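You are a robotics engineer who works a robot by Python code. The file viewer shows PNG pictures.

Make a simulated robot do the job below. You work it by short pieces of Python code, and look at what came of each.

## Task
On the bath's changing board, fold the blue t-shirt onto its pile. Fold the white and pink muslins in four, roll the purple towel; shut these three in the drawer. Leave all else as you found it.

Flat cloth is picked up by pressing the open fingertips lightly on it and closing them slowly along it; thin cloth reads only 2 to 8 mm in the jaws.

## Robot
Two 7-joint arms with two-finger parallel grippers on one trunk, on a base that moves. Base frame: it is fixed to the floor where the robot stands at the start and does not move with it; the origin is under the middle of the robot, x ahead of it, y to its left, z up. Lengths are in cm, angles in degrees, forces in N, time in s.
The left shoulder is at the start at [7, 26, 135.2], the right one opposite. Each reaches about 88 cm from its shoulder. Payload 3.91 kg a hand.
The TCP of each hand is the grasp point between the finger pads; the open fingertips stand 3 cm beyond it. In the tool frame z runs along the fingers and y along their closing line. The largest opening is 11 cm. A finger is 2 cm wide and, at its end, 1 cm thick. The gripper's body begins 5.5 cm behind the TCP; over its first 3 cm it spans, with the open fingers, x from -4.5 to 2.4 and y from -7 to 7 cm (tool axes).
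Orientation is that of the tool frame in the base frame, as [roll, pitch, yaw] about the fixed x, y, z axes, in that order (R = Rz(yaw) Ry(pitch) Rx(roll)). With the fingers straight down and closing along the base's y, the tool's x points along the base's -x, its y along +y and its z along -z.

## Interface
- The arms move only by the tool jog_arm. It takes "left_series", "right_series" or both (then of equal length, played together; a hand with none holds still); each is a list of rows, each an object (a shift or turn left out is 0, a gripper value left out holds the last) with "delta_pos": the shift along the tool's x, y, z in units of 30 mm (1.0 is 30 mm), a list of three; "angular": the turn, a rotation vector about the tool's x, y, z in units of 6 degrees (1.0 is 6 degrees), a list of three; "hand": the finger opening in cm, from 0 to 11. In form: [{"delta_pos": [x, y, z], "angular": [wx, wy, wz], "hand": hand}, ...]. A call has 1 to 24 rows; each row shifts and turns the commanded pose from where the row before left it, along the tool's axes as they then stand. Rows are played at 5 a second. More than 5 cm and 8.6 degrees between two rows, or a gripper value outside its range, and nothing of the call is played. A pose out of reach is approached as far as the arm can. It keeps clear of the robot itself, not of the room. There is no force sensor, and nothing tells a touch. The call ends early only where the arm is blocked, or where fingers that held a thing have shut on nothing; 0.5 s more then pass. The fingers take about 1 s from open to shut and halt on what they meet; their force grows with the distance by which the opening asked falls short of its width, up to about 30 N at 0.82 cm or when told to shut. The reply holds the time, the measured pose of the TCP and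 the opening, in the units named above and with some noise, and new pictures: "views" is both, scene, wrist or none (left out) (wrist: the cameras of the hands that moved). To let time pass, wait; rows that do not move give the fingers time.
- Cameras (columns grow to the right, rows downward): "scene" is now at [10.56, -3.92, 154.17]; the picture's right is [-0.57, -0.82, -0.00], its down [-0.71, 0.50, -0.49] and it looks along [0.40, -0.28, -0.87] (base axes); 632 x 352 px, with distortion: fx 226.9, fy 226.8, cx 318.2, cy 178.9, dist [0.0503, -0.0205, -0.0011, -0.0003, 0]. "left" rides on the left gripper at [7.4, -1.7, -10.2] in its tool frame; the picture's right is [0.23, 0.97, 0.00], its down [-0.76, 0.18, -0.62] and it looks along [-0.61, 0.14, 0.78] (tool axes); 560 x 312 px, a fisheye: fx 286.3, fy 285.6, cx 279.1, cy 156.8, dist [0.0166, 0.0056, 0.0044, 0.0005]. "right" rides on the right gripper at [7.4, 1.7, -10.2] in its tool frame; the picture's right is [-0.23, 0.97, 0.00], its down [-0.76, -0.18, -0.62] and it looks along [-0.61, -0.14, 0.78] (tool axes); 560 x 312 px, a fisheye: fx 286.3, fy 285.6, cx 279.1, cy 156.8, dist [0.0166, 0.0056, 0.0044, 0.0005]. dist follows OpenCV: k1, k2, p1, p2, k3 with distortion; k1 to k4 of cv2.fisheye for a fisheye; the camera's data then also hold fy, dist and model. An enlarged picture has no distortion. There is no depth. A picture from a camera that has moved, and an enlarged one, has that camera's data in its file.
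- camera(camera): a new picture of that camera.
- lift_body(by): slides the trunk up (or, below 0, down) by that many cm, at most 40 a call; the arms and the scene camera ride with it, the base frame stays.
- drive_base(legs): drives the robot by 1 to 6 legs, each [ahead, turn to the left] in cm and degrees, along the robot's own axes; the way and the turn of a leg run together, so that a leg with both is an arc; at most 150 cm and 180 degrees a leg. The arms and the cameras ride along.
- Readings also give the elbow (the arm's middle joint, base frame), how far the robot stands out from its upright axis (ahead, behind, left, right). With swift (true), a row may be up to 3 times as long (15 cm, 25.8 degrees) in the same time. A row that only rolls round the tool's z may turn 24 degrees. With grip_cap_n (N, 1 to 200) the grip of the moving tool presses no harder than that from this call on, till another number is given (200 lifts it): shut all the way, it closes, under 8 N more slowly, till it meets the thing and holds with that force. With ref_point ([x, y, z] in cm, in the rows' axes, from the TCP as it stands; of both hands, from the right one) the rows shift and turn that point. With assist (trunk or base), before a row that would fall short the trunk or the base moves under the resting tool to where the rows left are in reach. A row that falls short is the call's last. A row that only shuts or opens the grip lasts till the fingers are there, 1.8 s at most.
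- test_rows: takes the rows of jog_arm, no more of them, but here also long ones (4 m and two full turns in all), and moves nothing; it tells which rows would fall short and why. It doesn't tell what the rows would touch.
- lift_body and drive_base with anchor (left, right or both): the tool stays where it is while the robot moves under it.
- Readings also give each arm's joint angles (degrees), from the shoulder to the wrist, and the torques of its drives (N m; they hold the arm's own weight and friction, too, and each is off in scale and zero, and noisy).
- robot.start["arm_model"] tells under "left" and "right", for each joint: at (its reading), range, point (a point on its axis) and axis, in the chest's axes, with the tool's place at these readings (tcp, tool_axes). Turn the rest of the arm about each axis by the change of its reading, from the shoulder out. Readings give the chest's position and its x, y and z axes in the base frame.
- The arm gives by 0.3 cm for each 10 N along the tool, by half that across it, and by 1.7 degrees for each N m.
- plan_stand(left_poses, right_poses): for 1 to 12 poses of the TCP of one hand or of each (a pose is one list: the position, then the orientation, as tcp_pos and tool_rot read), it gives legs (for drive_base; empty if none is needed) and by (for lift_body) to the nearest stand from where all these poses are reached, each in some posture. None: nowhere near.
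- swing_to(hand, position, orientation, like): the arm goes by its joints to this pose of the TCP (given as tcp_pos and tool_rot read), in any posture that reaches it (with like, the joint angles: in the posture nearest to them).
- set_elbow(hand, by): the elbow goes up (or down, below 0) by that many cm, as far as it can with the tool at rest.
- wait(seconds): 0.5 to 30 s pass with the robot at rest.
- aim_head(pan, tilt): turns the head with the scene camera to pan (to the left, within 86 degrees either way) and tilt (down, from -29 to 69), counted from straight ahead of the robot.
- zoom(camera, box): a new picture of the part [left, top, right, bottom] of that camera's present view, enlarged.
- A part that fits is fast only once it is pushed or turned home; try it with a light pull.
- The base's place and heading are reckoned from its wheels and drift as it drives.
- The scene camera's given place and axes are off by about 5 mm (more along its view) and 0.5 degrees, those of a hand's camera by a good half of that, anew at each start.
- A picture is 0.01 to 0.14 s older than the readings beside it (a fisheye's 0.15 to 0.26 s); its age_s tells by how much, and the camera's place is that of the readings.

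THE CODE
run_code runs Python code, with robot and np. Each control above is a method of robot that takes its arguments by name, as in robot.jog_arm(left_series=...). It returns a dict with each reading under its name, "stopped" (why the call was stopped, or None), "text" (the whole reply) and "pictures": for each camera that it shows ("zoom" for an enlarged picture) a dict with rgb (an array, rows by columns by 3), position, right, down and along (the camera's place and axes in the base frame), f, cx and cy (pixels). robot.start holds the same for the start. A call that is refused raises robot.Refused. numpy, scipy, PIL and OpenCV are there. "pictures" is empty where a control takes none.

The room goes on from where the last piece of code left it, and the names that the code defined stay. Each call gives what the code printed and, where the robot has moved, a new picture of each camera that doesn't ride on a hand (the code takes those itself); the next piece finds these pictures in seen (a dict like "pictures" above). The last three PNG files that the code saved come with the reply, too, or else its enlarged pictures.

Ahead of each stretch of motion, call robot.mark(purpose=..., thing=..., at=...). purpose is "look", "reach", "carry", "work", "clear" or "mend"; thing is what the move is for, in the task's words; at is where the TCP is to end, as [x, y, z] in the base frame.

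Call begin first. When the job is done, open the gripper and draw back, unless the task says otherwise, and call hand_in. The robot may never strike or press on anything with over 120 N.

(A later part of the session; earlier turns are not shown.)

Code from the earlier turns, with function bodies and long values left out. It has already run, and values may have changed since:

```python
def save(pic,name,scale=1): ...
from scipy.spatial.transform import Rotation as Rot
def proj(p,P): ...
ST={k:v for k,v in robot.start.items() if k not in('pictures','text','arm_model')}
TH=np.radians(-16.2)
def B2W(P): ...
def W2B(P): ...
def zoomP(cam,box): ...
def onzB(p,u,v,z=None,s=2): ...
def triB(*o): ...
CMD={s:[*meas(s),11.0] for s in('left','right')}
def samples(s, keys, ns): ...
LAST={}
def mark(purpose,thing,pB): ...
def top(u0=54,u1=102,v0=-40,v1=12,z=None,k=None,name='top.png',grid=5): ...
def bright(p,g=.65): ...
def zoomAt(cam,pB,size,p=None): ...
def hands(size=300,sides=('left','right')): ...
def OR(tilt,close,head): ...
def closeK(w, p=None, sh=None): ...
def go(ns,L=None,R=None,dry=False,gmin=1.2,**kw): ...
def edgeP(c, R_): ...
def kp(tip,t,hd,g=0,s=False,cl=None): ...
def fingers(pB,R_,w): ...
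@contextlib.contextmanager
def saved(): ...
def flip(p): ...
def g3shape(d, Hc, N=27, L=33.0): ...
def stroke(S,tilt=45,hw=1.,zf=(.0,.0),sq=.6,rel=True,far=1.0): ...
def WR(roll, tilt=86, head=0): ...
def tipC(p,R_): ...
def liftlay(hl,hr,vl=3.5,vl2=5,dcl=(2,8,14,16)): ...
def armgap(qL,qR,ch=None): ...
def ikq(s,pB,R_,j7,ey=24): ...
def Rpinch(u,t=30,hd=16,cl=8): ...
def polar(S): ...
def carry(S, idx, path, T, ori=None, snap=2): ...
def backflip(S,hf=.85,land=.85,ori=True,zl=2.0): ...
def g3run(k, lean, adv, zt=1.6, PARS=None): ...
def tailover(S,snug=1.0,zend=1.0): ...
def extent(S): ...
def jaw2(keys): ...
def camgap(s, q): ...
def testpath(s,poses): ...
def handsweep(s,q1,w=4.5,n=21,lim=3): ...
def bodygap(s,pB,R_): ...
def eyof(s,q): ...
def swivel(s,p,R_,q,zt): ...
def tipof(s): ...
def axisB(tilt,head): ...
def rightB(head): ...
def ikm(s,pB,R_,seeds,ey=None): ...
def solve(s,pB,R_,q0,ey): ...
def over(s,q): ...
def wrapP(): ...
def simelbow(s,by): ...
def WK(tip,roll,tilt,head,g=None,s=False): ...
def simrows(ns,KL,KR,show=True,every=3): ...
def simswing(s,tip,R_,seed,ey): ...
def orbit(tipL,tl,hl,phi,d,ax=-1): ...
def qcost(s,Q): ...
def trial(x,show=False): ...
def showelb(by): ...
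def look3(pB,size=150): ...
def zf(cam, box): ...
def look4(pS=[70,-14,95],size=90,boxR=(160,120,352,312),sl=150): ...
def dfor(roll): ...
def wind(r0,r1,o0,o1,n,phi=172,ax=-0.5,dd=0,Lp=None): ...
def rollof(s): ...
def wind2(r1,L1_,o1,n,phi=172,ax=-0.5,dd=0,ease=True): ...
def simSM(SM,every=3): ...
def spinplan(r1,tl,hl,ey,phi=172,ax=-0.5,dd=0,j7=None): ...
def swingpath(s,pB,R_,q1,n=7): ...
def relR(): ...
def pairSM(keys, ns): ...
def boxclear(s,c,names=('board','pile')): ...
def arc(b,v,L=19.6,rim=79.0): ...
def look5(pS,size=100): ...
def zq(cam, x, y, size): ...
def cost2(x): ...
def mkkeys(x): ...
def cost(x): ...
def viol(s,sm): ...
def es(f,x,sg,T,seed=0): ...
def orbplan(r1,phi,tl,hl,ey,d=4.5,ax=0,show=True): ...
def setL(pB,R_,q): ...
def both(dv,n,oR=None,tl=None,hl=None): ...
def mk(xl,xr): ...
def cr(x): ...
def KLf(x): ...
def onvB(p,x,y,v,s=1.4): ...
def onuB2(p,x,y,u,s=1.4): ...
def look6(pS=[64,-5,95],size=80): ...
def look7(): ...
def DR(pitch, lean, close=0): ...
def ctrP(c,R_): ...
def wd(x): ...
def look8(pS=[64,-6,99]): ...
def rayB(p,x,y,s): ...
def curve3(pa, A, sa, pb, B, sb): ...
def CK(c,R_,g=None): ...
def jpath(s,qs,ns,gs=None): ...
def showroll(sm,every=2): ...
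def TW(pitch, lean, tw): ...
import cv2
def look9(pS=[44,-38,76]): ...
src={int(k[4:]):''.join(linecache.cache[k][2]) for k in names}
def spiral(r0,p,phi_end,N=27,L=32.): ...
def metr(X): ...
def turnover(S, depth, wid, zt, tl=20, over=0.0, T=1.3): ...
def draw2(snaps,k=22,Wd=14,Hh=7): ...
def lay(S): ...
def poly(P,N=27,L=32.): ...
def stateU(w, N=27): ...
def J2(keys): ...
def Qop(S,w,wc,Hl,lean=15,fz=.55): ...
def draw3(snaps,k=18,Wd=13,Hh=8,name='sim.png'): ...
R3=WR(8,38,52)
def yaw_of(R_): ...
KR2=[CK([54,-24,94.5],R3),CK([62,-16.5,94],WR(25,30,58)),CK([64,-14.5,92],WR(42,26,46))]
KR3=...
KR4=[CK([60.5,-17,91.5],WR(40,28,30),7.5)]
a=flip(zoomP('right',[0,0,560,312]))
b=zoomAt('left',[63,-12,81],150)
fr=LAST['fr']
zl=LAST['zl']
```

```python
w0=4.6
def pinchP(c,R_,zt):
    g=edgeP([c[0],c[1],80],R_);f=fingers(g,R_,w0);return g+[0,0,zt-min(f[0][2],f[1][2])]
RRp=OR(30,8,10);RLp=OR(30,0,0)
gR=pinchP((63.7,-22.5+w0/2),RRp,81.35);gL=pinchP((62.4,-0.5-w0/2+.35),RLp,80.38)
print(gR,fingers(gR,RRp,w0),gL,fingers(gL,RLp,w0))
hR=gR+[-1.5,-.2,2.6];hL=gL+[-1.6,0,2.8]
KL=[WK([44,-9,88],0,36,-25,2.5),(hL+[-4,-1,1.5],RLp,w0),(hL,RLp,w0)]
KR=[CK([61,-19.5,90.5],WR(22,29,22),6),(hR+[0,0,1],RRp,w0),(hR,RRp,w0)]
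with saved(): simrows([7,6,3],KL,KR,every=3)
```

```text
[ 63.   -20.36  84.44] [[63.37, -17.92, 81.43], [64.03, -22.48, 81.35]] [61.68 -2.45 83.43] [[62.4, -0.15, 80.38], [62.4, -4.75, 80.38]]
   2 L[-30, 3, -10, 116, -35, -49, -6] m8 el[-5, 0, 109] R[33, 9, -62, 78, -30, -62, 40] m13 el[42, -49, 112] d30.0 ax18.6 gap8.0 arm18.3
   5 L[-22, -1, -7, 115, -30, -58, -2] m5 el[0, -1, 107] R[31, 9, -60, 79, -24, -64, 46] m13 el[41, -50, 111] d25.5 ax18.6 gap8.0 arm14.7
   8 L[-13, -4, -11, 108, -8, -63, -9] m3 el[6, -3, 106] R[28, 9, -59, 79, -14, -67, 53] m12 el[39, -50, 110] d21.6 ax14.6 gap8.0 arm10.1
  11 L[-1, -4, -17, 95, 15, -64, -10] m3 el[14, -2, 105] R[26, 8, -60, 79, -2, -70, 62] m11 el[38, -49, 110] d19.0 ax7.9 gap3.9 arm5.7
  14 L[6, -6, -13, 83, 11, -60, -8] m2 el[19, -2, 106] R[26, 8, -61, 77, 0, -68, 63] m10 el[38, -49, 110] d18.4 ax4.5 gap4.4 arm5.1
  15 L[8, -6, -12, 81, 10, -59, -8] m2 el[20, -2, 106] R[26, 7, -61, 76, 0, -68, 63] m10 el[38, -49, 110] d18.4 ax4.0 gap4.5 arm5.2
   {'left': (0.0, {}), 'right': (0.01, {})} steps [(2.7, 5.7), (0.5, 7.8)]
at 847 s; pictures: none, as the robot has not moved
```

```python
w0=3.8
RRp=OR(30,12,14);RLp=OR(30,-4,-4)
gR=pinchP((64.0,-22.5+w0/2),RRp,81.35);gL=pinchP((62.5,-0.5-w0/2+.35),RLp,80.38)
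print(gR,fingers(gR,RRp,w0),gL,fingers(gL,RLp,w0))
hR=gR+[-1.5,-.2,2.6];hL=gL+[-1.6,0,2.8]
def both(tips,vL=-2.6,vR=-20.2):
    KL=[kp((u,vL,z),t,hl,0,cl=cl) for u,z,t,hl,hr,cl,cr in tips];KR=[kp((u,vR,z),t,hr,0,cl=cr) for u,z,t,hl,hr,cl,cr in tips];return KL,KR
up=[(61,90,45,-4,18,-3,10),(56,101,63,-3,22,-2,8),(53.3,108.3,74,-2,24,-2,6)]
dn=[(57,106,70,-2,24,-2,6),(65,98.5,58,-2,22,-2,7),(73.5,90,46,-3,20,-3,8),(78,85.3,42,-3,18,-3,8),(74.5,81.3,40,-3,18,-3,8)]
for eL,eR in ((27,28),(30,32)):
  with saved():
    qL,e=solve('left',gL,RLp,[5,0,-10,80,0,-55,0],eL);qR,e2=solve('right',gR,RRp,[15,5,-35,80,10,-60,30],eR)
    print('---',qL.round(0),qR.round(0),e,e2)
    ST['left_joint angles']=qL.tolist();ST['right_joint angles']=qR.tolist();CMD['left']=[B2W(gL),RLp,0];CMD['right']=[B2W(gR+[0,1,0]),RRp,0]
    simrows([6,6,5],*both(up),every=4);simrows([3,5,5,3,4],*both(dn),every=4)
```

```text
[ 63.31 -20.8   84.43] [[63.6, -18.74, 81.41], [64.4, -22.46, 81.35]] [61.78 -2.   83.43] [[62.63, -0.15, 80.38], [62.37, -3.95, 80.38]]
--- [ 14.   3. -22.  71.  -6. -53.  15.] [ 28.   7. -62.  68.  -6. -59.  65.] 0.00019062536200150992 0.0047265986975969934
   3 L[7, 6, -24, 88, -2, -54, 15] m9 el[18, 6, 106] R[30, 14, -75, 85, 11, -64, 66] m15 el[40, -53, 111] d18.2 ax4.9 gap5.3 arm6.4
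   7 L[0, 11, -27, 105, 7, -51, 11] m12 el[13, 7, 105] R[43, 17, -108, 99, 51, -71, 61] m19 el[46, -54, 115] d18.3 ax4.8 gap6.4 arm7.6
  11 L[-8, 12, -29, 120, 17, -45, 3] m13 el[8, 8, 106] R[20, 12, -85, 112, 79, -50, 7] m12 el[33, -53, 108] d18.2 ax4.8 gap7.2 arm8.6
  15 L[-13, 12, -29, 129, 22, -40, -5] m13 el[4, 7, 106] R[15, 11, -84, 122, 83, -38, -3] m10 el[30, -52, 107] d18.2 ax4.6 gap7.6 arm9.2
  16 L[-13, 12, -29, 130, 22, -39, -6] m12 el[4, 6, 106] R[14, 11, -84, 123, 83, -36, -4] m10 el[30, -52, 106] d18.2 ax4.6 gap7.6 arm9.3
   {'left': (0.0, {}), 'right': (2.06, {'post': (-0.9, 5), 'glass': (2.1, 5)})} steps [(2.1, 3.2), (2.1, 3.3)]
   3 L[-5, 11, -28, 121, 19, -44, 0] m12 el[10, 7, 105] R[21, 14, -82, 115, 74, -48, 12] m13 el[35, -54, 108] d18.2 ax4.6 gap7.4 arm9.0
   7 L[6, 8, -27, 103, 11, -49, 8] m10 el[17, 6, 106] R[28, 18, -77, 100, 44, -58, 41] m17 el[39, -55, 111] d18.2 ax4.5 gap6.9 arm8.2
  11 L[18, 3, -24, 79, 0, -47, 13] m8 el[25, 5, 108] R[30, 12, -60, 80, 10, -53, 58] m14 el[40, -52, 111] d18.2 ax4.7 gap6.3 arm7.4
  15 L[33, -3, -22, 43, -3, -34, 14] m7 el[34, 2, 113] R[37, 3, -55, 49, -1, -40, 59] m10 el[43, -45, 114] d18.2 ax4.6 gap5.6 arm6.7
  19 L[30, -2, -23, 43, -2, -32, 13] m6 el[32, 2, 111] R[34, 2, -57, 47, 2, -38, 59] m8 el[42, -45, 112] d18.2 ax4.6 gap5.5 arm6.6
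   {'left': (0.01, {}), 'right': (0.01, {'pile': (3.0, 14)})} steps [(2.5, 2.6), (2.5, 2.7)]
--- [ 17.   8. -31.  71. -10. -52.  28.] [ 42.  12. -83.  67. -28. -56. 105.] 0.002229504071318167 3.736855472645607
   3 L[11, 13, -33, 88, -4, -53, 28] m13 el[19, 10, 107] R[45, 15, -95, 85, -11, -64, 106] m18 el[47, -52, 117] d18.2 ax4.9 gap5.3 arm6.4
   7 L[5, 19, -39, 105, 12, -52, 22] m17 el[15, 13, 107] R[60, 14, -124, 102, 18, -77, 109] m20 el[52, -51, 123] d18.3 ax4.8 gap6.4 arm7.6
  11 L[-2, 21, -42, 120, 29, -46, 8] m18 el[10, 13, 107] R[77, 2, -140, 115, -8, -96, 157] m14 el[56, -43, 132] d18.2 ax4.8 gap7.2 arm8.6
  15 L[-7, 20, -42, 129, 36, -40, -4] m17 el[7, 12, 107] R[81, -3, -143, 124, -9, -111, 165] m11 el[55, -40, 135] d18.2 ax4.6 gap7.6 arm9.2
  16 L[-7, 20, -42, 130, 37, -39, -5] m17 el[7, 12, 107] R[81, -4, -143, 125, -9, -113, 166] m10 el[55, -40, 135] d18.2 ax4.6 gap7.6 arm9.3
   {'left': (0.0, {}), 'right': (0.01, {'post': (-3.2, 5), 'glass': (-1.1, 5)})} steps [(2.1, 3.2), (2.1, 3.3)]
   3 L[1, 19, -41, 120, 31, -45, 4] m17 el[12, 12, 107] R[84, 0, -144, 118, -9, -97, 167] m13 el[56, -42, 136] d18.2 ax4.6 gap7.4 arm9.0
   7 L[11, 17, -40, 103, 15, -50, 19] m15 el[19, 12, 107] R[81, 6, -139, 102, -11, -74, 160] m16 el[57, -45, 134] d18.2 ax4.5 gap6.9 arm8.2
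  11 L[22, 10, -35, 79, -1, -47, 27] m12 el[26, 9, 109] R[76, 5, -136, 80, -16, -49, 157] m15 el[56, -45, 132] d18.2 ax4.7 gap6.3 arm7.4
  15 L[36, 1, -33, 43, -5, -33, 27] m9 el[35, 4, 114] R[67, -2, -137, 48, -16, -26, 152] m10 el[53, -41, 126] d18.2 ax4.6 gap5.6 arm6.7
  19 L[32, 1, -34, 43, -4, -31, 27] m9 el[33, 4, 112] R[62, -4, -137, 46, -15, -27, 152] m8 el[51, -40, 123] d18.2 ax4.6 gap5.5 arm6.6
   {'left': (0.01, {'wall': (2.7, 7)}), 'right': (0.01, {'post': (2.9, 4), 'glass': (2.7, 5), 'pile': (3.0, 14)})} steps [(2.5, 2.6), (2.5, 2.7)]
at 847 s; pictures: none, as the robot has not moved
```

```python
RRp=OR(30,25,26)
gR=pinchP((64.3,-22.3+w0/2*.9),RRp,81.35);print(gR,fingers(gR,RRp,w0));hR=gR+[-1.4,-.7,2.6]
up=[(61,90,45,-2,38,-2,26),(56,101,63,3,46,2,28),(53.3,108.3,74,5,48,4,30)]
dn=[(57,106,70,4,47,3,30),(65,98.5,58,1,42,0,28),(73.5,90,46,-2,34,-2,24),(78,85.3,42,-3,28,-3,20),(74.5,81.3,40,-3,26,-3,18)]
for eL,eR in ((27,26),(27,29)):
  with saved():
    qL,e=solve('left',gL,RLp,[5,0,-10,80,0,-55,0],eL);qR,e2=solve('right',gR,RRp,[15,5,-35,80,10,-60,30],eR)
    print('---',qL.round(0),qR.round(0),e,e2)
    ST['left_joint angles']=qL.tolist();ST['right_joint angles']=qR.tolist();CMD['left']=[B2W(gL),RLp,0];CMD['right']=[B2W(gR+[0,1,0]),RRp,0]
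    simrows([6,6,5],*both(up),every=4);simrows([3,5,5,3,4],*both(dn),every=4)
with saved():
    KL=[WK([44,-8,88],0,36,-27,2.5),(hL+[-4,-1,1.5],RLp,w0),(hL,RLp,w0)]
    KR=[CK([61,-19.5,90.5],WR(22,29,28),6),(hR+[0,0,1],RRp,w0),(hR,RRp,w0)]
    simrows([7,6,3],KL,KR,every=4)
```

```text
[ 63.66 -20.92  84.42] [[63.49, -18.87, 81.39], [65.11, -22.31, 81.35]]
--- [ 14.   3. -22.  71.  -6. -53.  15.] [ 20.   3. -43.  69.  -4. -55.  33.] 0.00019062536200150992 0.0014782022196707788
   3 L[7, 7, -25, 88, 0, -54, 14] m9 el[18, 6, 106] R[14, 9, -43, 87, -3, -54, 34] m10 el[31, -52, 107] d18.1 ax4.7 gap6.9 arm8.4
   7 L[1, 11, -31, 105, 16, -52, 8] m12 el[13, 7, 106] R[7, 14, -41, 104, -4, -49, 35] m14 el[28, -56, 106] d18.1 ax4.0 gap8.0 arm10.2
  11 L[-6, 11, -36, 119, 35, -45, -8] m12 el[9, 6, 105] R[1, 18, -41, 117, -3, -43, 36] m16 el[25, -59, 106] d17.9 ax3.2 gap8.0 arm11.5
  15 L[-11, 9, -37, 128, 41, -38, -17] m10 el[6, 4, 105] R[-2, 20, -40, 126, 0, -39, 32] m17 el[23, -61, 107] d17.7 ax2.6 gap8.0 arm12.2
  16 L[-11, 8, -37, 130, 41, -37, -18] m10 el[6, 4, 105] R[-3, 20, -40, 127, 0, -39, 32] m17 el[22, -61, 107] d17.7 ax2.5 gap8.0 arm12.2
   {'left': (0.0, {}), 'right': (0.01, {})} steps [(2.1, 3.3), (2.0, 3.4)]
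   3 L[-3, 9, -36, 120, 36, -44, -10] m11 el[11, 6, 105] R[5, 20, -40, 119, -5, -41, 39] m18 el[27, -60, 107] d17.8 ax3.0 gap8.0 arm11.8
   7 L[8, 10, -33, 103, 20, -50, 7] m11 el[18, 7, 106] R[14, 17, -40, 103, -10, -44, 42] m15 el[32, -57, 108] d18.0 ax3.8 gap8.0 arm10.8
  11 L[19, 4, -27, 79, 2, -48, 16] m9 el[25, 5, 108] R[23, 11, -40, 81, -12, -44, 42] m13 el[37, -52, 109] d18.1 ax4.3 gap7.9 arm9.3
  15 L[34, -2, -25, 43, -3, -34, 16] m7 el[34, 3, 113] R[33, 2, -41, 50, -7, -35, 39] m9 el[42, -45, 113] d18.2 ax4.6 gap6.6 arm8.0
  19 L[30, -2, -25, 43, -2, -32, 16] m7 el[32, 3, 112] R[30, 1, -43, 48, -2, -34, 39] m7 el[40, -45, 111] d18.2 ax4.6 gap6.2 arm7.5
   {'left': (0.01, {}), 'right': (0.01, {'pile': (2.3, 14)})} steps [(2.5, 2.7), (2.5, 2.9)]
--- [ 14.   3. -22.  71.  -6. -53.  15.] [ 27.   8. -56.  69. -13. -53.  54.] 0.00019062536200150992 0.0013139950990959054
   3 L[7, 7, -25, 88, 0, -54, 14] m9 el[18, 6, 106] R[23, 16, -59, 87, -7, -53, 55] m15 el[37, -55, 109] d18.1 ax4.7 gap6.9 arm8.4
   7 L[1, 11, -31, 105, 16, -52, 8] m12 el[13, 7, 106] R[19, 24, -62, 104, 4, -49, 51] m19 el[35, -60, 110] d18.1 ax4.0 gap8.0 arm10.2
  11 L[-6, 11, -36, 119, 35, -45, -8] m12 el[9, 6, 105] R[15, 28, -63, 117, 14, -44, 44] m22 el[32, -64, 110] d17.9 ax3.2 gap8.0 arm11.5
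  15 L[-11, 9, -37, 128, 41, -38, -17] m10 el[6, 4, 105] R[11, 29, -62, 126, 20, -40, 36] m22 el[30, -65, 110] d17.7 ax2.6 gap8.0 arm12.2
  16 L[-11, 8, -37, 130, 41, -37, -18] m10 el[6, 4, 105] R[10, 30, -62, 127, 21, -39, 35] m22 el[30, -65, 109] d17.7 ax2.5 gap8.0 arm12.2
   {'left': (0.0, {}), 'right': (0.0, {})} steps [(2.1, 3.3), (2.0, 3.4)]
   3 L[-3, 9, -36, 120, 36, -44, -10] m11 el[11, 6, 105] R[18, 30, -62, 118, 12, -42, 46] m23 el[35, -64, 111] d17.8 ax3.0 gap8.0 arm11.8
   7 L[8, 10, -33, 103, 20, -50, 7] m11 el[18, 7, 106] R[26, 26, -61, 103, 0, -44, 57] m22 el[39, -61, 112] d18.0 ax3.8 gap8.0 arm10.8
  11 L[19, 4, -27, 79, 2, -48, 16] m9 el[25, 5, 108] R[33, 18, -59, 81, -10, -42, 62] m19 el[42, -55, 113] d18.1 ax4.3 gap7.9 arm9.3
  15 L[34, -2, -25, 43, -3, -34, 16] m7 el[34, 3, 113] R[40, 7, -59, 50, -10, -33, 60] m12 el[45, -47, 115] d18.2 ax4.6 gap6.6 arm8.0
  19 L[30, -2, -25, 43, -2, -32, 16] m7 el[32, 3, 112] R[36, 5, -61, 48, -6, -33, 60] m11 el[43, -47, 113] d18.2 ax4.6 gap6.2 arm7.5
   {'left': (0.01, {}), 'right': (0.01, {'post': (2.9, 7), 'pile': (2.3, 14)})} steps [(2.5, 2.7), (2.5, 2.9)]
   3 L[-26, 4, -9, 116, -37, -51, -1] m8 el[-3, 1, 108] R[33, 9, -61, 78, -29, -61, 41] m13 el[42, -50, 112] d28.4 ax18.9 gap8.0 arm17.5
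   7 L[-15, 0, -6, 111, -29, -61, 3] m6 el[4, 0, 106] R[29, 11, -58, 79, -24, -61, 47] m13 el[40, -51, 111] d23.3 ax16.8 gap8.0 arm13.0
  11 L[-1, -1, -16, 95, 3, -65, -2] m5 el[14, 0, 105] R[25, 11, -53, 80, -17, -61, 55] m13 el[38, -52, 110] d20.2 ax8.7 gap7.2 arm8.3
  15 L[8, -3, -13, 81, 1, -60, -2] m4 el[20, 0, 106] R[25, 11, -54, 78, -15, -59, 55] m13 el[38, -52, 110] d19.6 ax4.9 gap6.7 arm8.1
   {'left': (0.0, {}), 'right': (0.01, {})} steps [(2.7, 5.2), (0.6, 5.5)]
at 847 s; pictures: none, as the robot has not moved
```

```python
mark('reach','purple towel',gL)
go([7,6,3],L=KL,R=KR,quiet=True)
def tips2(L=None,R=None,size=230):
    ims=[]
    for s,k in (('left',L),('right',R)):
        if k is None: continue
        z=zoomAt(s,np.mean(fingers(*k),0),size);LAST[s]=z;im=np.ascontiguousarray(cv2.resize(bright(z,.7),None,fx=1.4,fy=1.4,interpolation=cv2.INTER_CUBIC))
        p,R_,w=k;Rb=Rot.from_euler('z',-TH).as_matrix()@R_
        for sg in(1,-1):
            c=np.array(p)+3*Rb[:,2];P=[c+sg*a*Rb[:,1]+b*Rb[:,0] for a,b in((w/2,1),(w/2+1,1),(w/2+1,-1),(w/2,-1))]
            cv2.polylines(im,[np.array([proj(z,B2W(x))[0]*1.4 for x in P]).astype(np.int32)],True,(255,255,0),1)
        ims.append(im)
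    save(np.hstack(ims),'hands.png',1)
tips2((gL,RLp,w0),(gR,RRp,w0))
```

```text
L [60.11 -2.   86.24] err [-0.07  0.    0.01] 0.1 w 3.8 q [8, -2, -13, 81, 0, -60, 0] elb [ 20.   1. 106.] {}
R [ 62.21 -21.73  86.94] err [-0.05 -0.11 -0.08] 0.3 w 3.84 q [25, 11, -54, 78, -15, -59, 56] elb [ 38. -52. 109.] {}
  t 851.0 chest [  8.56 -25.49 142.86]
at 851 s; pictures: scene, hands.png
```

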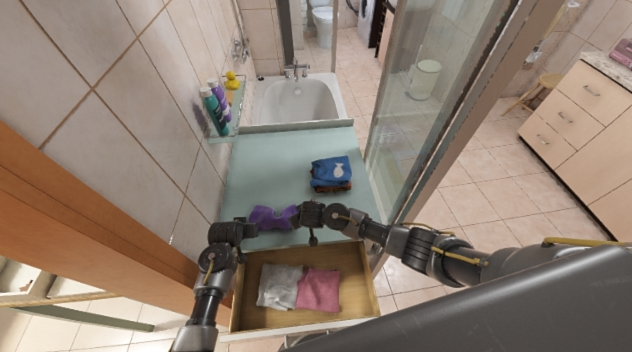

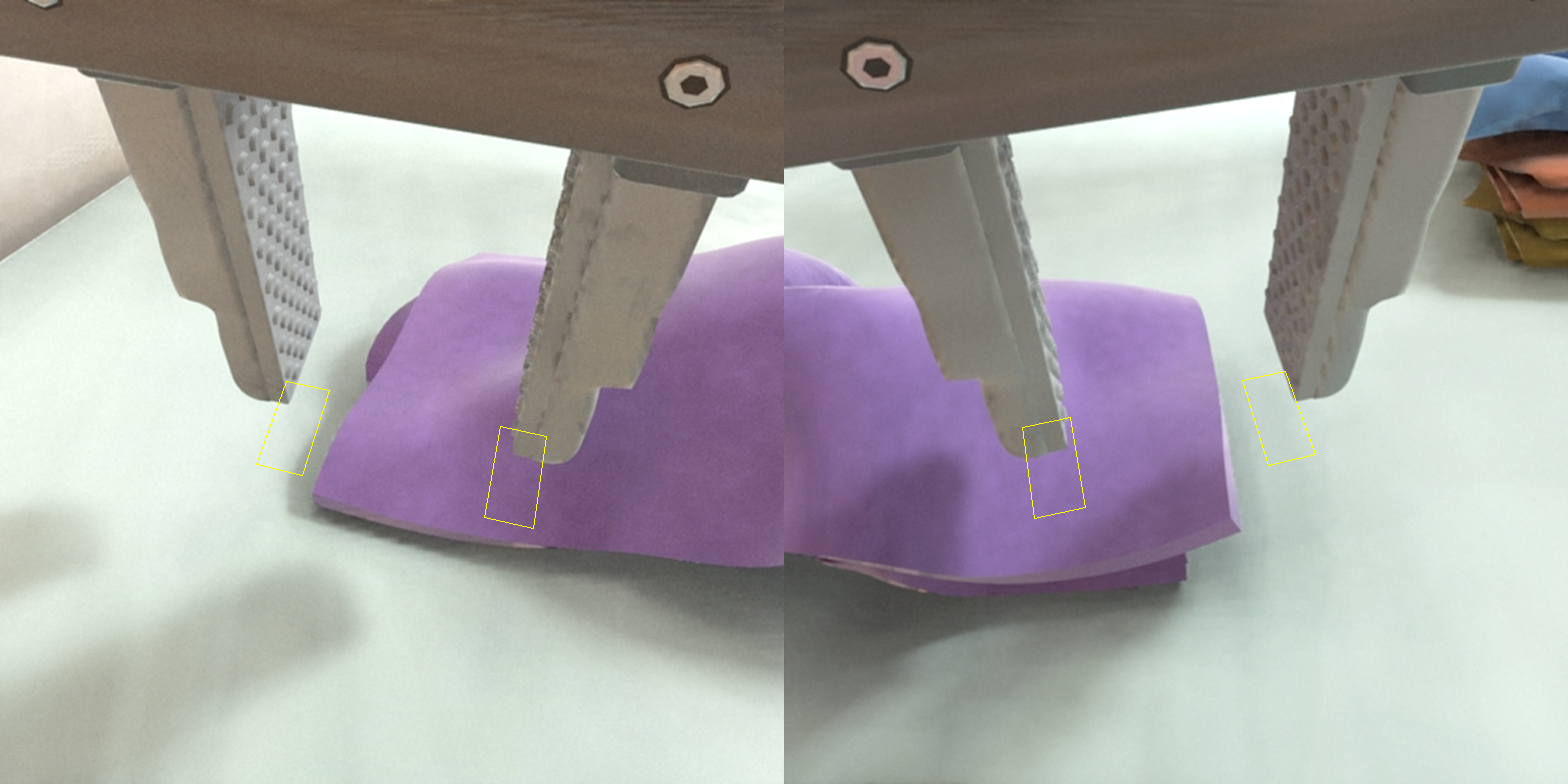

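```python
gL=gL+[-.1,-.3,0];gR=gR+[-.7,.15,0]
mark('reach','purple towel',gR)
go([3,2],L=[(gL+[-.3,0,1.1],RLp,w0),(gL,RLp,w0,'s')],R=[(gR+[-.3,0,1.1],RRp,w0),(gR,RRp,w0,'s')],quiet=True)
yl=-W2B(RLp[:,1]).copy();yl[2]=0;yr=W2B(RRp[:,1]).copy();yr[2]=0
ns,KL=closeK(w0,gL,yl*w0/2*.85);ns,KR=closeK(w0,gR,yr*w0/2*.85)
go(ns,L=KL,R=KR,quiet=True)
hands(200)
```

```text
L [61.63 -2.31 83.54] err [-0.05 -0.01  0.11] 0.1 w 3.8 q [12, -3, -13, 72, 0, -54, 0] elb [ 22.   1. 106.] {}
R [ 62.86 -20.9   84.34] err [-0.1  -0.13 -0.08] 0.3 w 3.84 q [26, 9, -56, 70, -12, -54, 54] elb [ 38. -50. 110.] {}
  t 852.5 chest [  8.52 -25.52 142.86]
L [61.48 -3.87 83.55] err [-0.09  0.04  0.12] 0.2 w 0.35 q [11, -4, -16, 72, 2, -54, 0] elb [ 22.  -0. 106.] {}
R [ 62.23 -19.38  84.41] err [-0.05 -0.07 -0.01] 0.4 w 0.28 q [26, 7, -58, 70, -10, -55, 54] elb [ 38. -49. 110.] {}
  t 854.0 chest [  8.52 -25.5  142.86]
at 854 s; pictures: scene, hands.png
```

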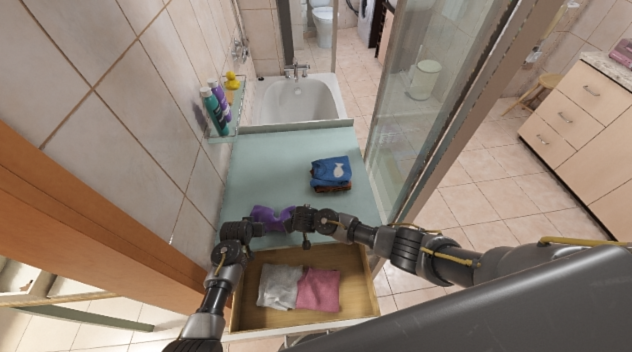

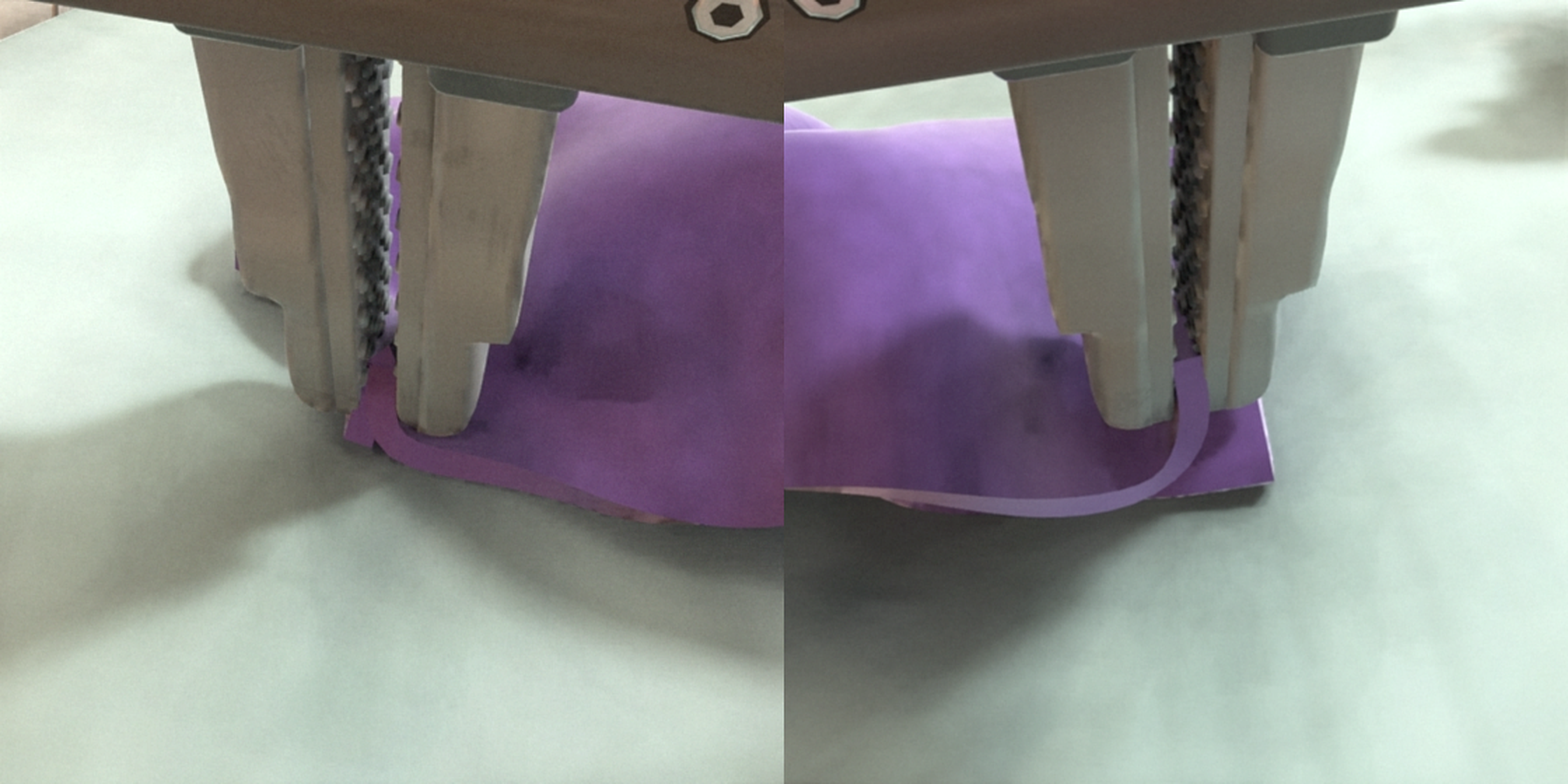

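```python
up=[(62.5,90,45,-2,38,-2,26),(58,101,63,3,46,2,28),(53.4,108.3,74,5,48,4,30)]
KL,KR=both(up,-2.8,-21.0)
with saved(): simrows([7,7,6],KL,KR,every=5)
mark('work','purple towel',KR[-1][0])
go([7,7,6],L=KL,R=KR,quiet=True)
def lookS(pS,size=130,g=.7):
    z=zoomAt('scene',pS,size);LAST['s']=z;save(bright(z,g),'tw.png',1.7)
    a=flip(zoomP('right',[0,0,560,312]));b=flip(zoomP('left',[0,0,560,312]));LAST['fr']=a;LAST['fl']=b
    save(np.hstack([bright(b,.75),bright(a,.75)]),'r.png',1.4)
lookS([54,-12,92],140)
```

```text
4 L[5, -1, -16, 88, 4, -53, 0] m4 el[18, 1, 105] R[22, 17, -57, 88, -8, -52, 54] m16 el[37, -56, 109] d18.1 ax4.5 gap7.1 arm8.5
   9 L[-1, 1, -20, 104, 13, -50, -4] m6 el[13, 1, 105] R[18, 25, -57, 104, -1, -47, 53] m20 el[35, -61, 110] d18.7 ax3.9 gap8.0 arm11.1
  14 L[-10, 0, -24, 119, 24, -43, -14] m5 el[8, 0, 105] R[13, 29, -57, 118, 8, -42, 46] m22 el[32, -64, 110] d18.4 ax3.0 gap8.0 arm12.3
  19 L[-16, -1, -26, 130, 27, -36, -20] m4 el[3, -2, 106] R[7, 29, -57, 128, 16, -38, 35] m23 el[29, -65, 109] d18.3 ax2.5 gap8.0 arm12.8
   {'left': (0.0, {}), 'right': (0.0, {})} steps [(1.8, 2.8), (1.7, 2.9)]
L [ 50.43  -3.03 110.05] err [-0.1   0.02  0.06] 0.1 w 0.32 q [-17, -1, -26, 130, 26, -36, -20] elb [  3.  -2. 106.] {}
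R [ 51.53 -23.28 109.92] err [ 0.06 -0.13 -0.03] 0.4 w 0.28 q [7, 29, -57, 128, 16, -38, 35] elb [ 28. -65. 109.] {}
  t 858.6 chest [  8.58 -25.53 142.86]
at 861 s; pictures: scene, tw.png, r.png
```

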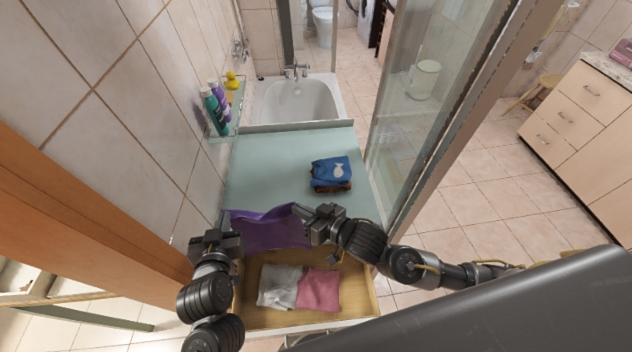

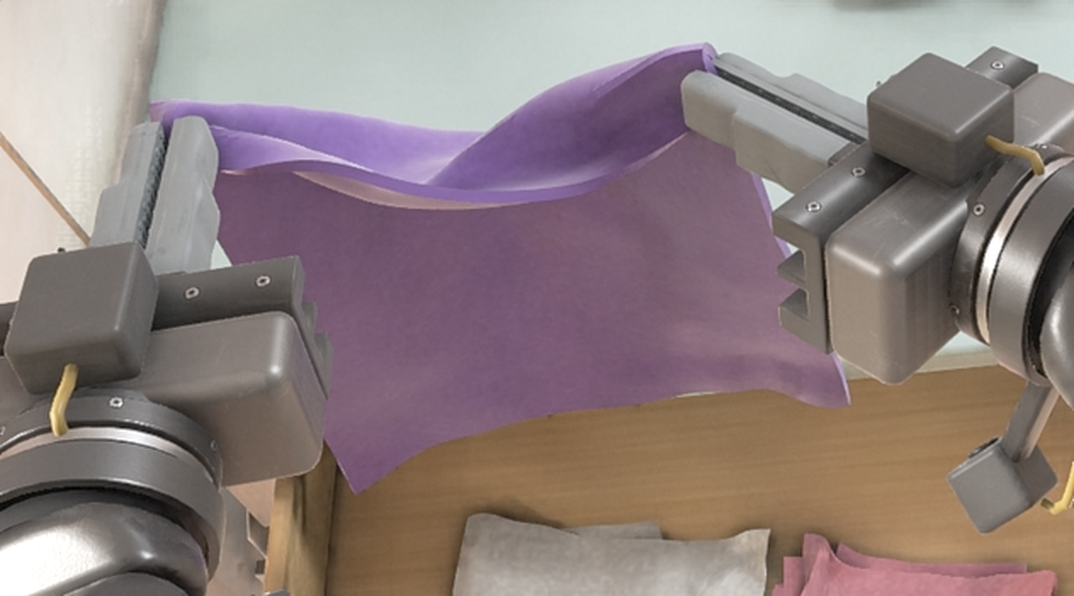

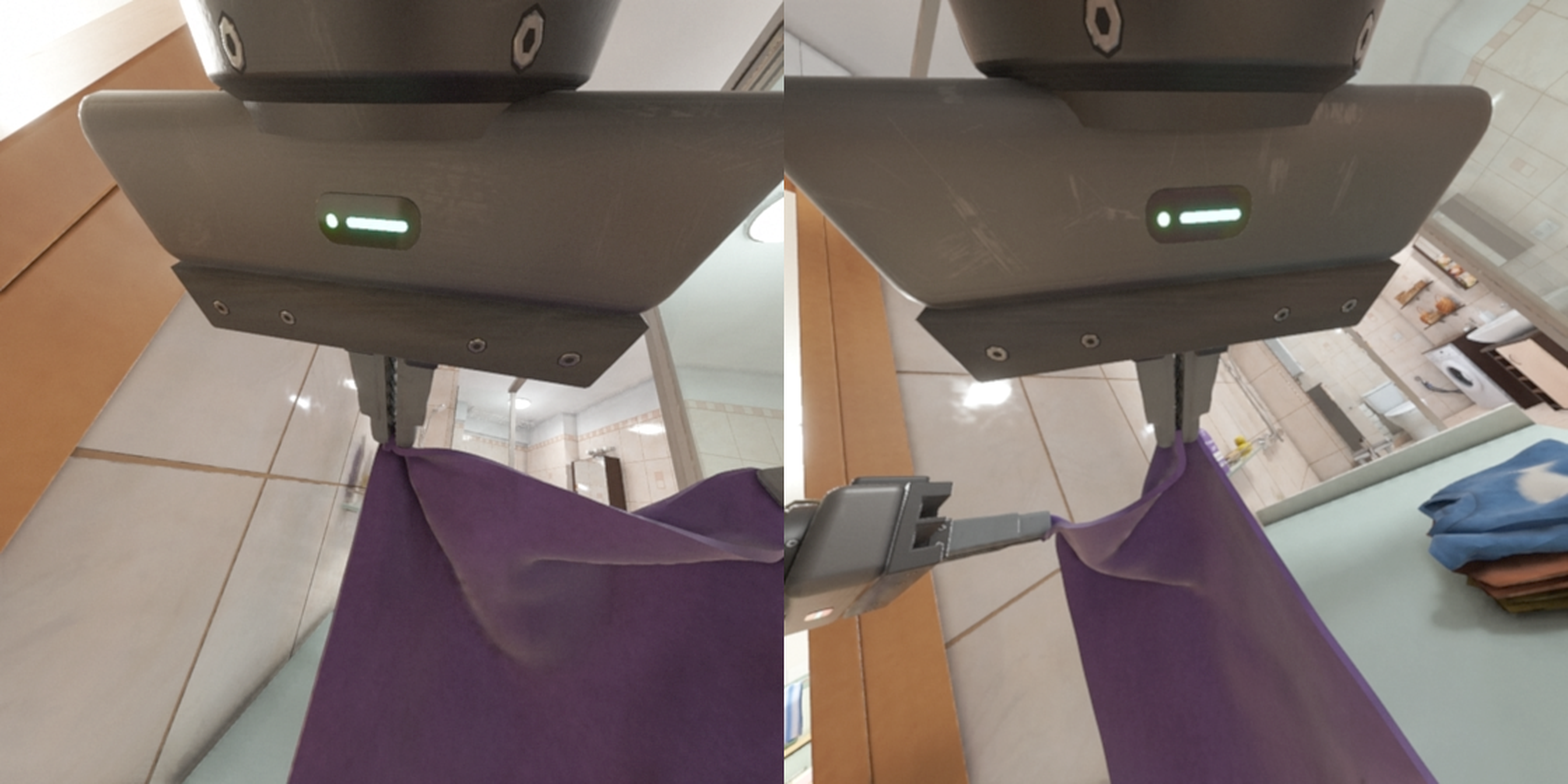

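```python
zs=LAST['s'];fl=LAST['fl'];fr=LAST['fr']
for nm,(x,y) in dict(left=(357,492),l2=(450,441),mid=(600,403),r2=(760,389),right=(848,405)).items():
    print(nm,[onuB2(zs,x,y,u_,1.7).tolist() for u_ in(51,52.5,54)])
print('edge',curve3(zs,[(225,135),(300,160),(380,183),(450,195),(550,187),(630,160),(688,125)],1.7,fr,[(1052-784,520),(1090-784,523),(1130-784,505),(1165-784,487),(1183-784,462),(1180-784,440)],1.4))
print('board edge',[onzB(zs,x,y,79.7,1.7).round(1).tolist() for x,y in[(960,352),(700,390)]],[onzB(zs,x,y,77,1.7).round(1).tolist() for x,y in[(960,369),(700,397)]])
```

```text
left [[51.0, -1.7, 79.6], [52.5, -0.5, 75.4], [54.0, 0.6, 71.3]]
l2 [[51.0, -7.2, 84.8], [52.5, -6.3, 80.9], [54.0, -5.4, 77.0]]
mid [[51.0, -14.3, 87.4], [52.5, -13.8, 83.6], [54.0, -13.2, 79.9]]
r2 [[51.0, -21.4, 87.1], [52.5, -21.2, 83.3], [54.0, -21.0, 79.5]]
right [[51.0, -25.2, 84.1], [52.5, -25.2, 80.2], [54.0, -25.2, 76.2]]
edge [([53.5, -4.4, 109.0], np.float64(0.01)), ([52.4, -7.0, 108.6], np.float64(0.0)), ([51.5, -9.7, 108.1], np.float64(0.01)), ([51.1, -12.0, 107.4], np.float64(0.01)), ([51.4, -15.4, 106.7], np.float64(0.01)), ([52.3, -18.2, 106.5], np.float64(0.02)), ([53.2, -20.3, 107.1], np.float64(0.01))]
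board edge [[54.8, -30.9, 79.7], [54.2, -18.1, 79.7]] [[55.0, -31.0, 77.0], [54.9, -17.8, 77.0]]
at 861 s; pictures: none, as the robot has not moved
```

```python
dn=[(53.6,106.6,73,5,48,4,30),(57.5,105.3,69,4,47,3,30),(65,99,58,1,42,0,28),(73,91.2,46,-2,34,-2,24),(78.2,86.2,41,-3,28,-3,20)]
KL,KR=both(dn,-2.1,-21.6);ns=[3,4,6,6,5]
with saved(): simrows(ns,KL,KR,every=6)
mark('work','purple towel',KR[-1][0])
go(ns,L=KL,R=KR,quiet=True)
top(48,88,-30,6,z=80.2)
a=flip(zoomP('right',[0,0,560,312]));b=flip(zoomP('left',[0,0,560,312]));LAST['fr']=a;LAST['fl']=b
save(np.hstack([bright(b,.75),bright(a,.75)]),'r.png',1.4)
```

```text
5 L[-11, 1, -24, 124, 25, -40, -15] m5 el[7, 0, 105] R[11, 31, -57, 123, 11, -39, 42] m23 el[31, -65, 110] d19.6 ax2.6 gap8.0 arm13.9
  11 L[1, 1, -21, 108, 16, -48, -5] m6 el[15, 1, 105] R[22, 28, -56, 108, -1, -43, 54] m22 el[37, -63, 111] d19.8 ax3.6 gap8.0 arm12.9
  17 L[16, -2, -16, 81, 3, -49, 2] m4 el[25, 1, 107] R[31, 19, -55, 84, -13, -44, 60] m19 el[41, -56, 112] d20.0 ax4.4 gap8.0 arm11.1
  23 L[32, -6, -13, 45, -1, -37, 3] m5 el[34, 1, 113] R[38, 8, -55, 54, -13, -36, 58] m14 el[45, -49, 114] d20.0 ax4.7 gap8.0 arm9.8
   {'left': (0.01, {}), 'right': (0.01, {'post': (2.7, 7)})} steps [(2.0, 2.3), (1.9, 2.5)]
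L [76.1  -2.   89.16] err [-0.14 -0.    0.11] 0.4 w 0.32 q [32, -6, -13, 46, 0, -37, 2] elb [ 34.   1. 113.] {}
R [ 76.39 -22.62  89.03] err [-0.07 -0.09 -0.02] 0.2 w 0.28 q [38, 8, -54, 54, -13, -36, 57] elb [ 45. -49. 114.] {}
  t 866.8 chest [  8.51 -25.51 142.85]
at 867 s; pictures: scene, top.png, r.png
```

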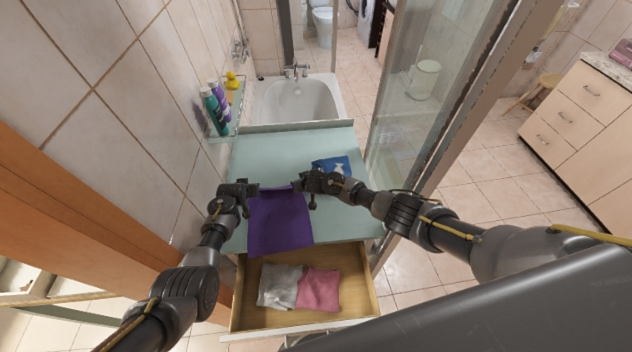

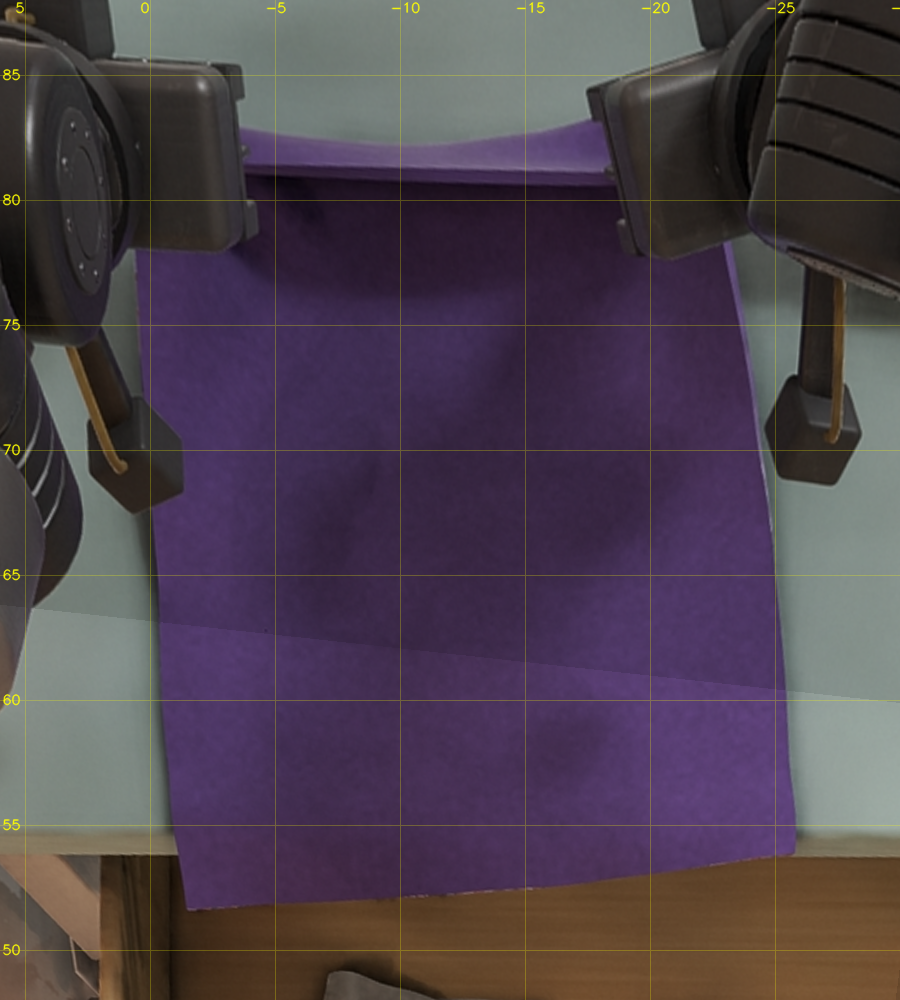

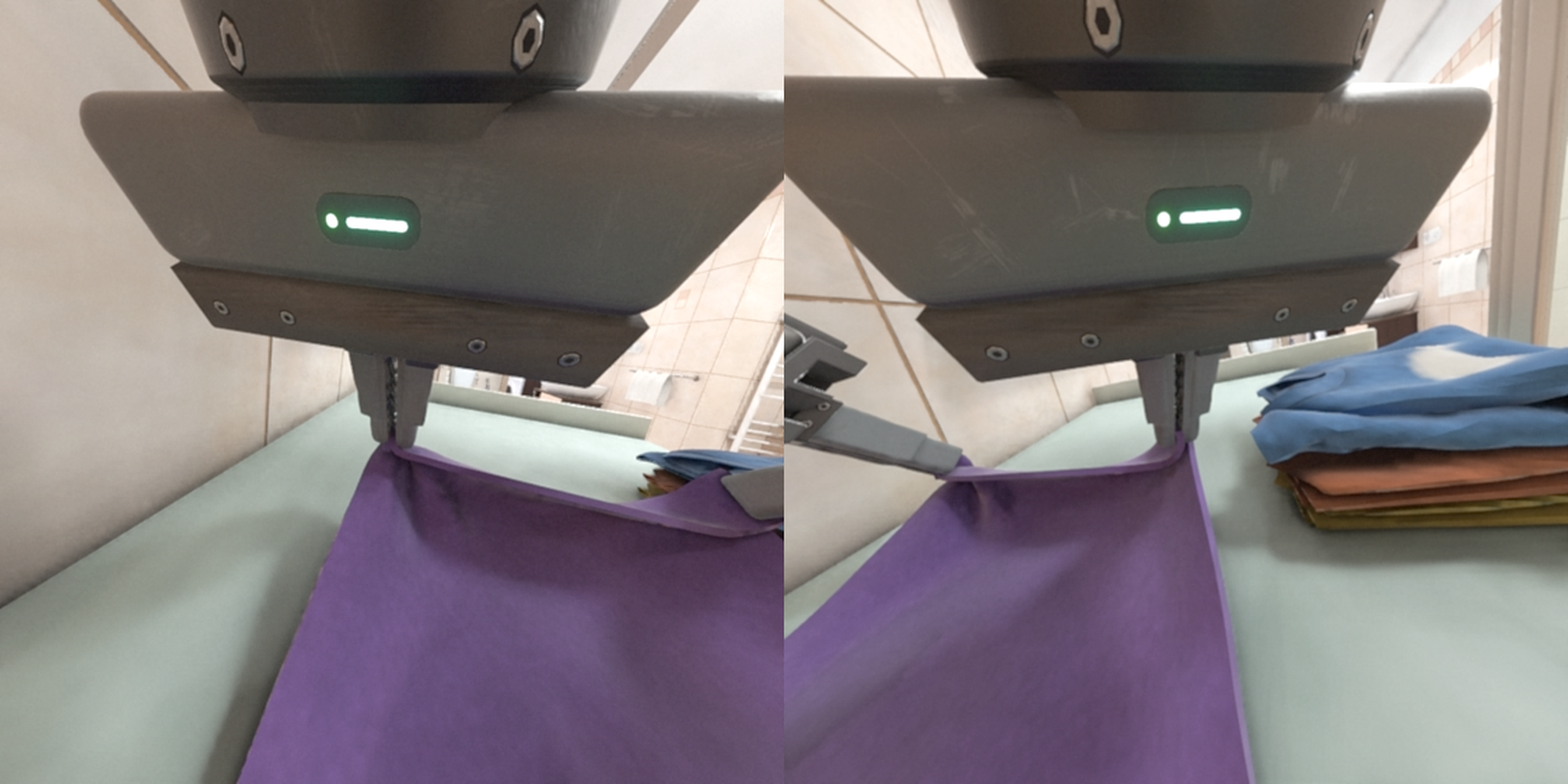

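```python
KL=[kp((77.4,-1.9,83.9),40,-2,0,cl=-1),kp((76.0,-2.0,82.6),42,-2,0,cl=0),kp((74.3,-2.1,82.0),44,-2,0,cl=1)]
KR=[kp((78.9,-21.4,83.9),40,26,0,cl=19),kp((77.8,-21.5,82.6),42,26,0,cl=18),kp((76.2,-21.6,82.0),44,26,0,cl=18)]
ns=[4,3,3]
with saved(): simrows(ns,KL,KR,every=4)
print([round(boxclear('right',c,['board','pile']),1) for c in samples('right',KR,ns)],[round(boxclear('left',c,['board','wall']),1) for c in samples('left',KL,ns)])
go(ns,L=KL,R=KR,quiet=True)
top(62,88,-27,3,z=81)
hands(310)
```

```text
3 L[33, -7, -12, 40, 0, -34, 3] m5 el[34, 0, 113] R[40, 4, -55, 43, -11, -31, 56] m11 el[45, -46, 115] d20.2 ax5.4 gap8.0 arm9.4
   7 L[28, -6, -12, 44, 1, -30, 3] m4 el[32, 0, 111] R[36, 5, -57, 46, -5, -29, 56] m11 el[43, -47, 113] d20.3 ax5.7 gap8.0 arm9.6
   9 L[25, -6, -12, 48, 1, -30, 4] m4 el[30, 0, 110] R[34, 6, -58, 49, -2, -29, 55] m11 el[42, -48, 113] d20.4 ax5.8 gap8.0 arm9.8
   {'left': (0.01, {}), 'right': (0.0, {'pile': (1.3, 14)})} steps [(0.7, 0.9), (0.7, 0.9)]
[np.float64(1.3), np.float64(1.2), np.float64(1.3), np.float64(0.9), np.float64(0.9), np.float64(1.0), np.float64(1.1), np.float64(1.2), np.float64(1.4), np.float64(1.5)] [np.float64(6.0), np.float64(5.4), np.float64(4.7), np.float64(4.1), np.float64(3.6), np.float64(3.2), np.float64(2.8), np.float64(2.6), np.float64(2.4), np.float64(2.2)]
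L [72.17 -1.94 84.84] err [-0.05  0.08  0.06] 0.3 w 0.32 q [25, -6, -12, 48, 1, -30, 4] elb [ 30.   0. 110.] {}
R [ 74.25 -22.59  84.68] err [-0.08 -0.08 -0.1 ] 0.4 w 0.28 q [34, 6, -57, 49, -3, -30, 55] elb [ 42. -48. 112.] {'pile': (2.1, 14)}
  t 869.4 chest [  8.54 -25.5  142.85]
at 869 s; pictures: scene, top.png, hands.png
```

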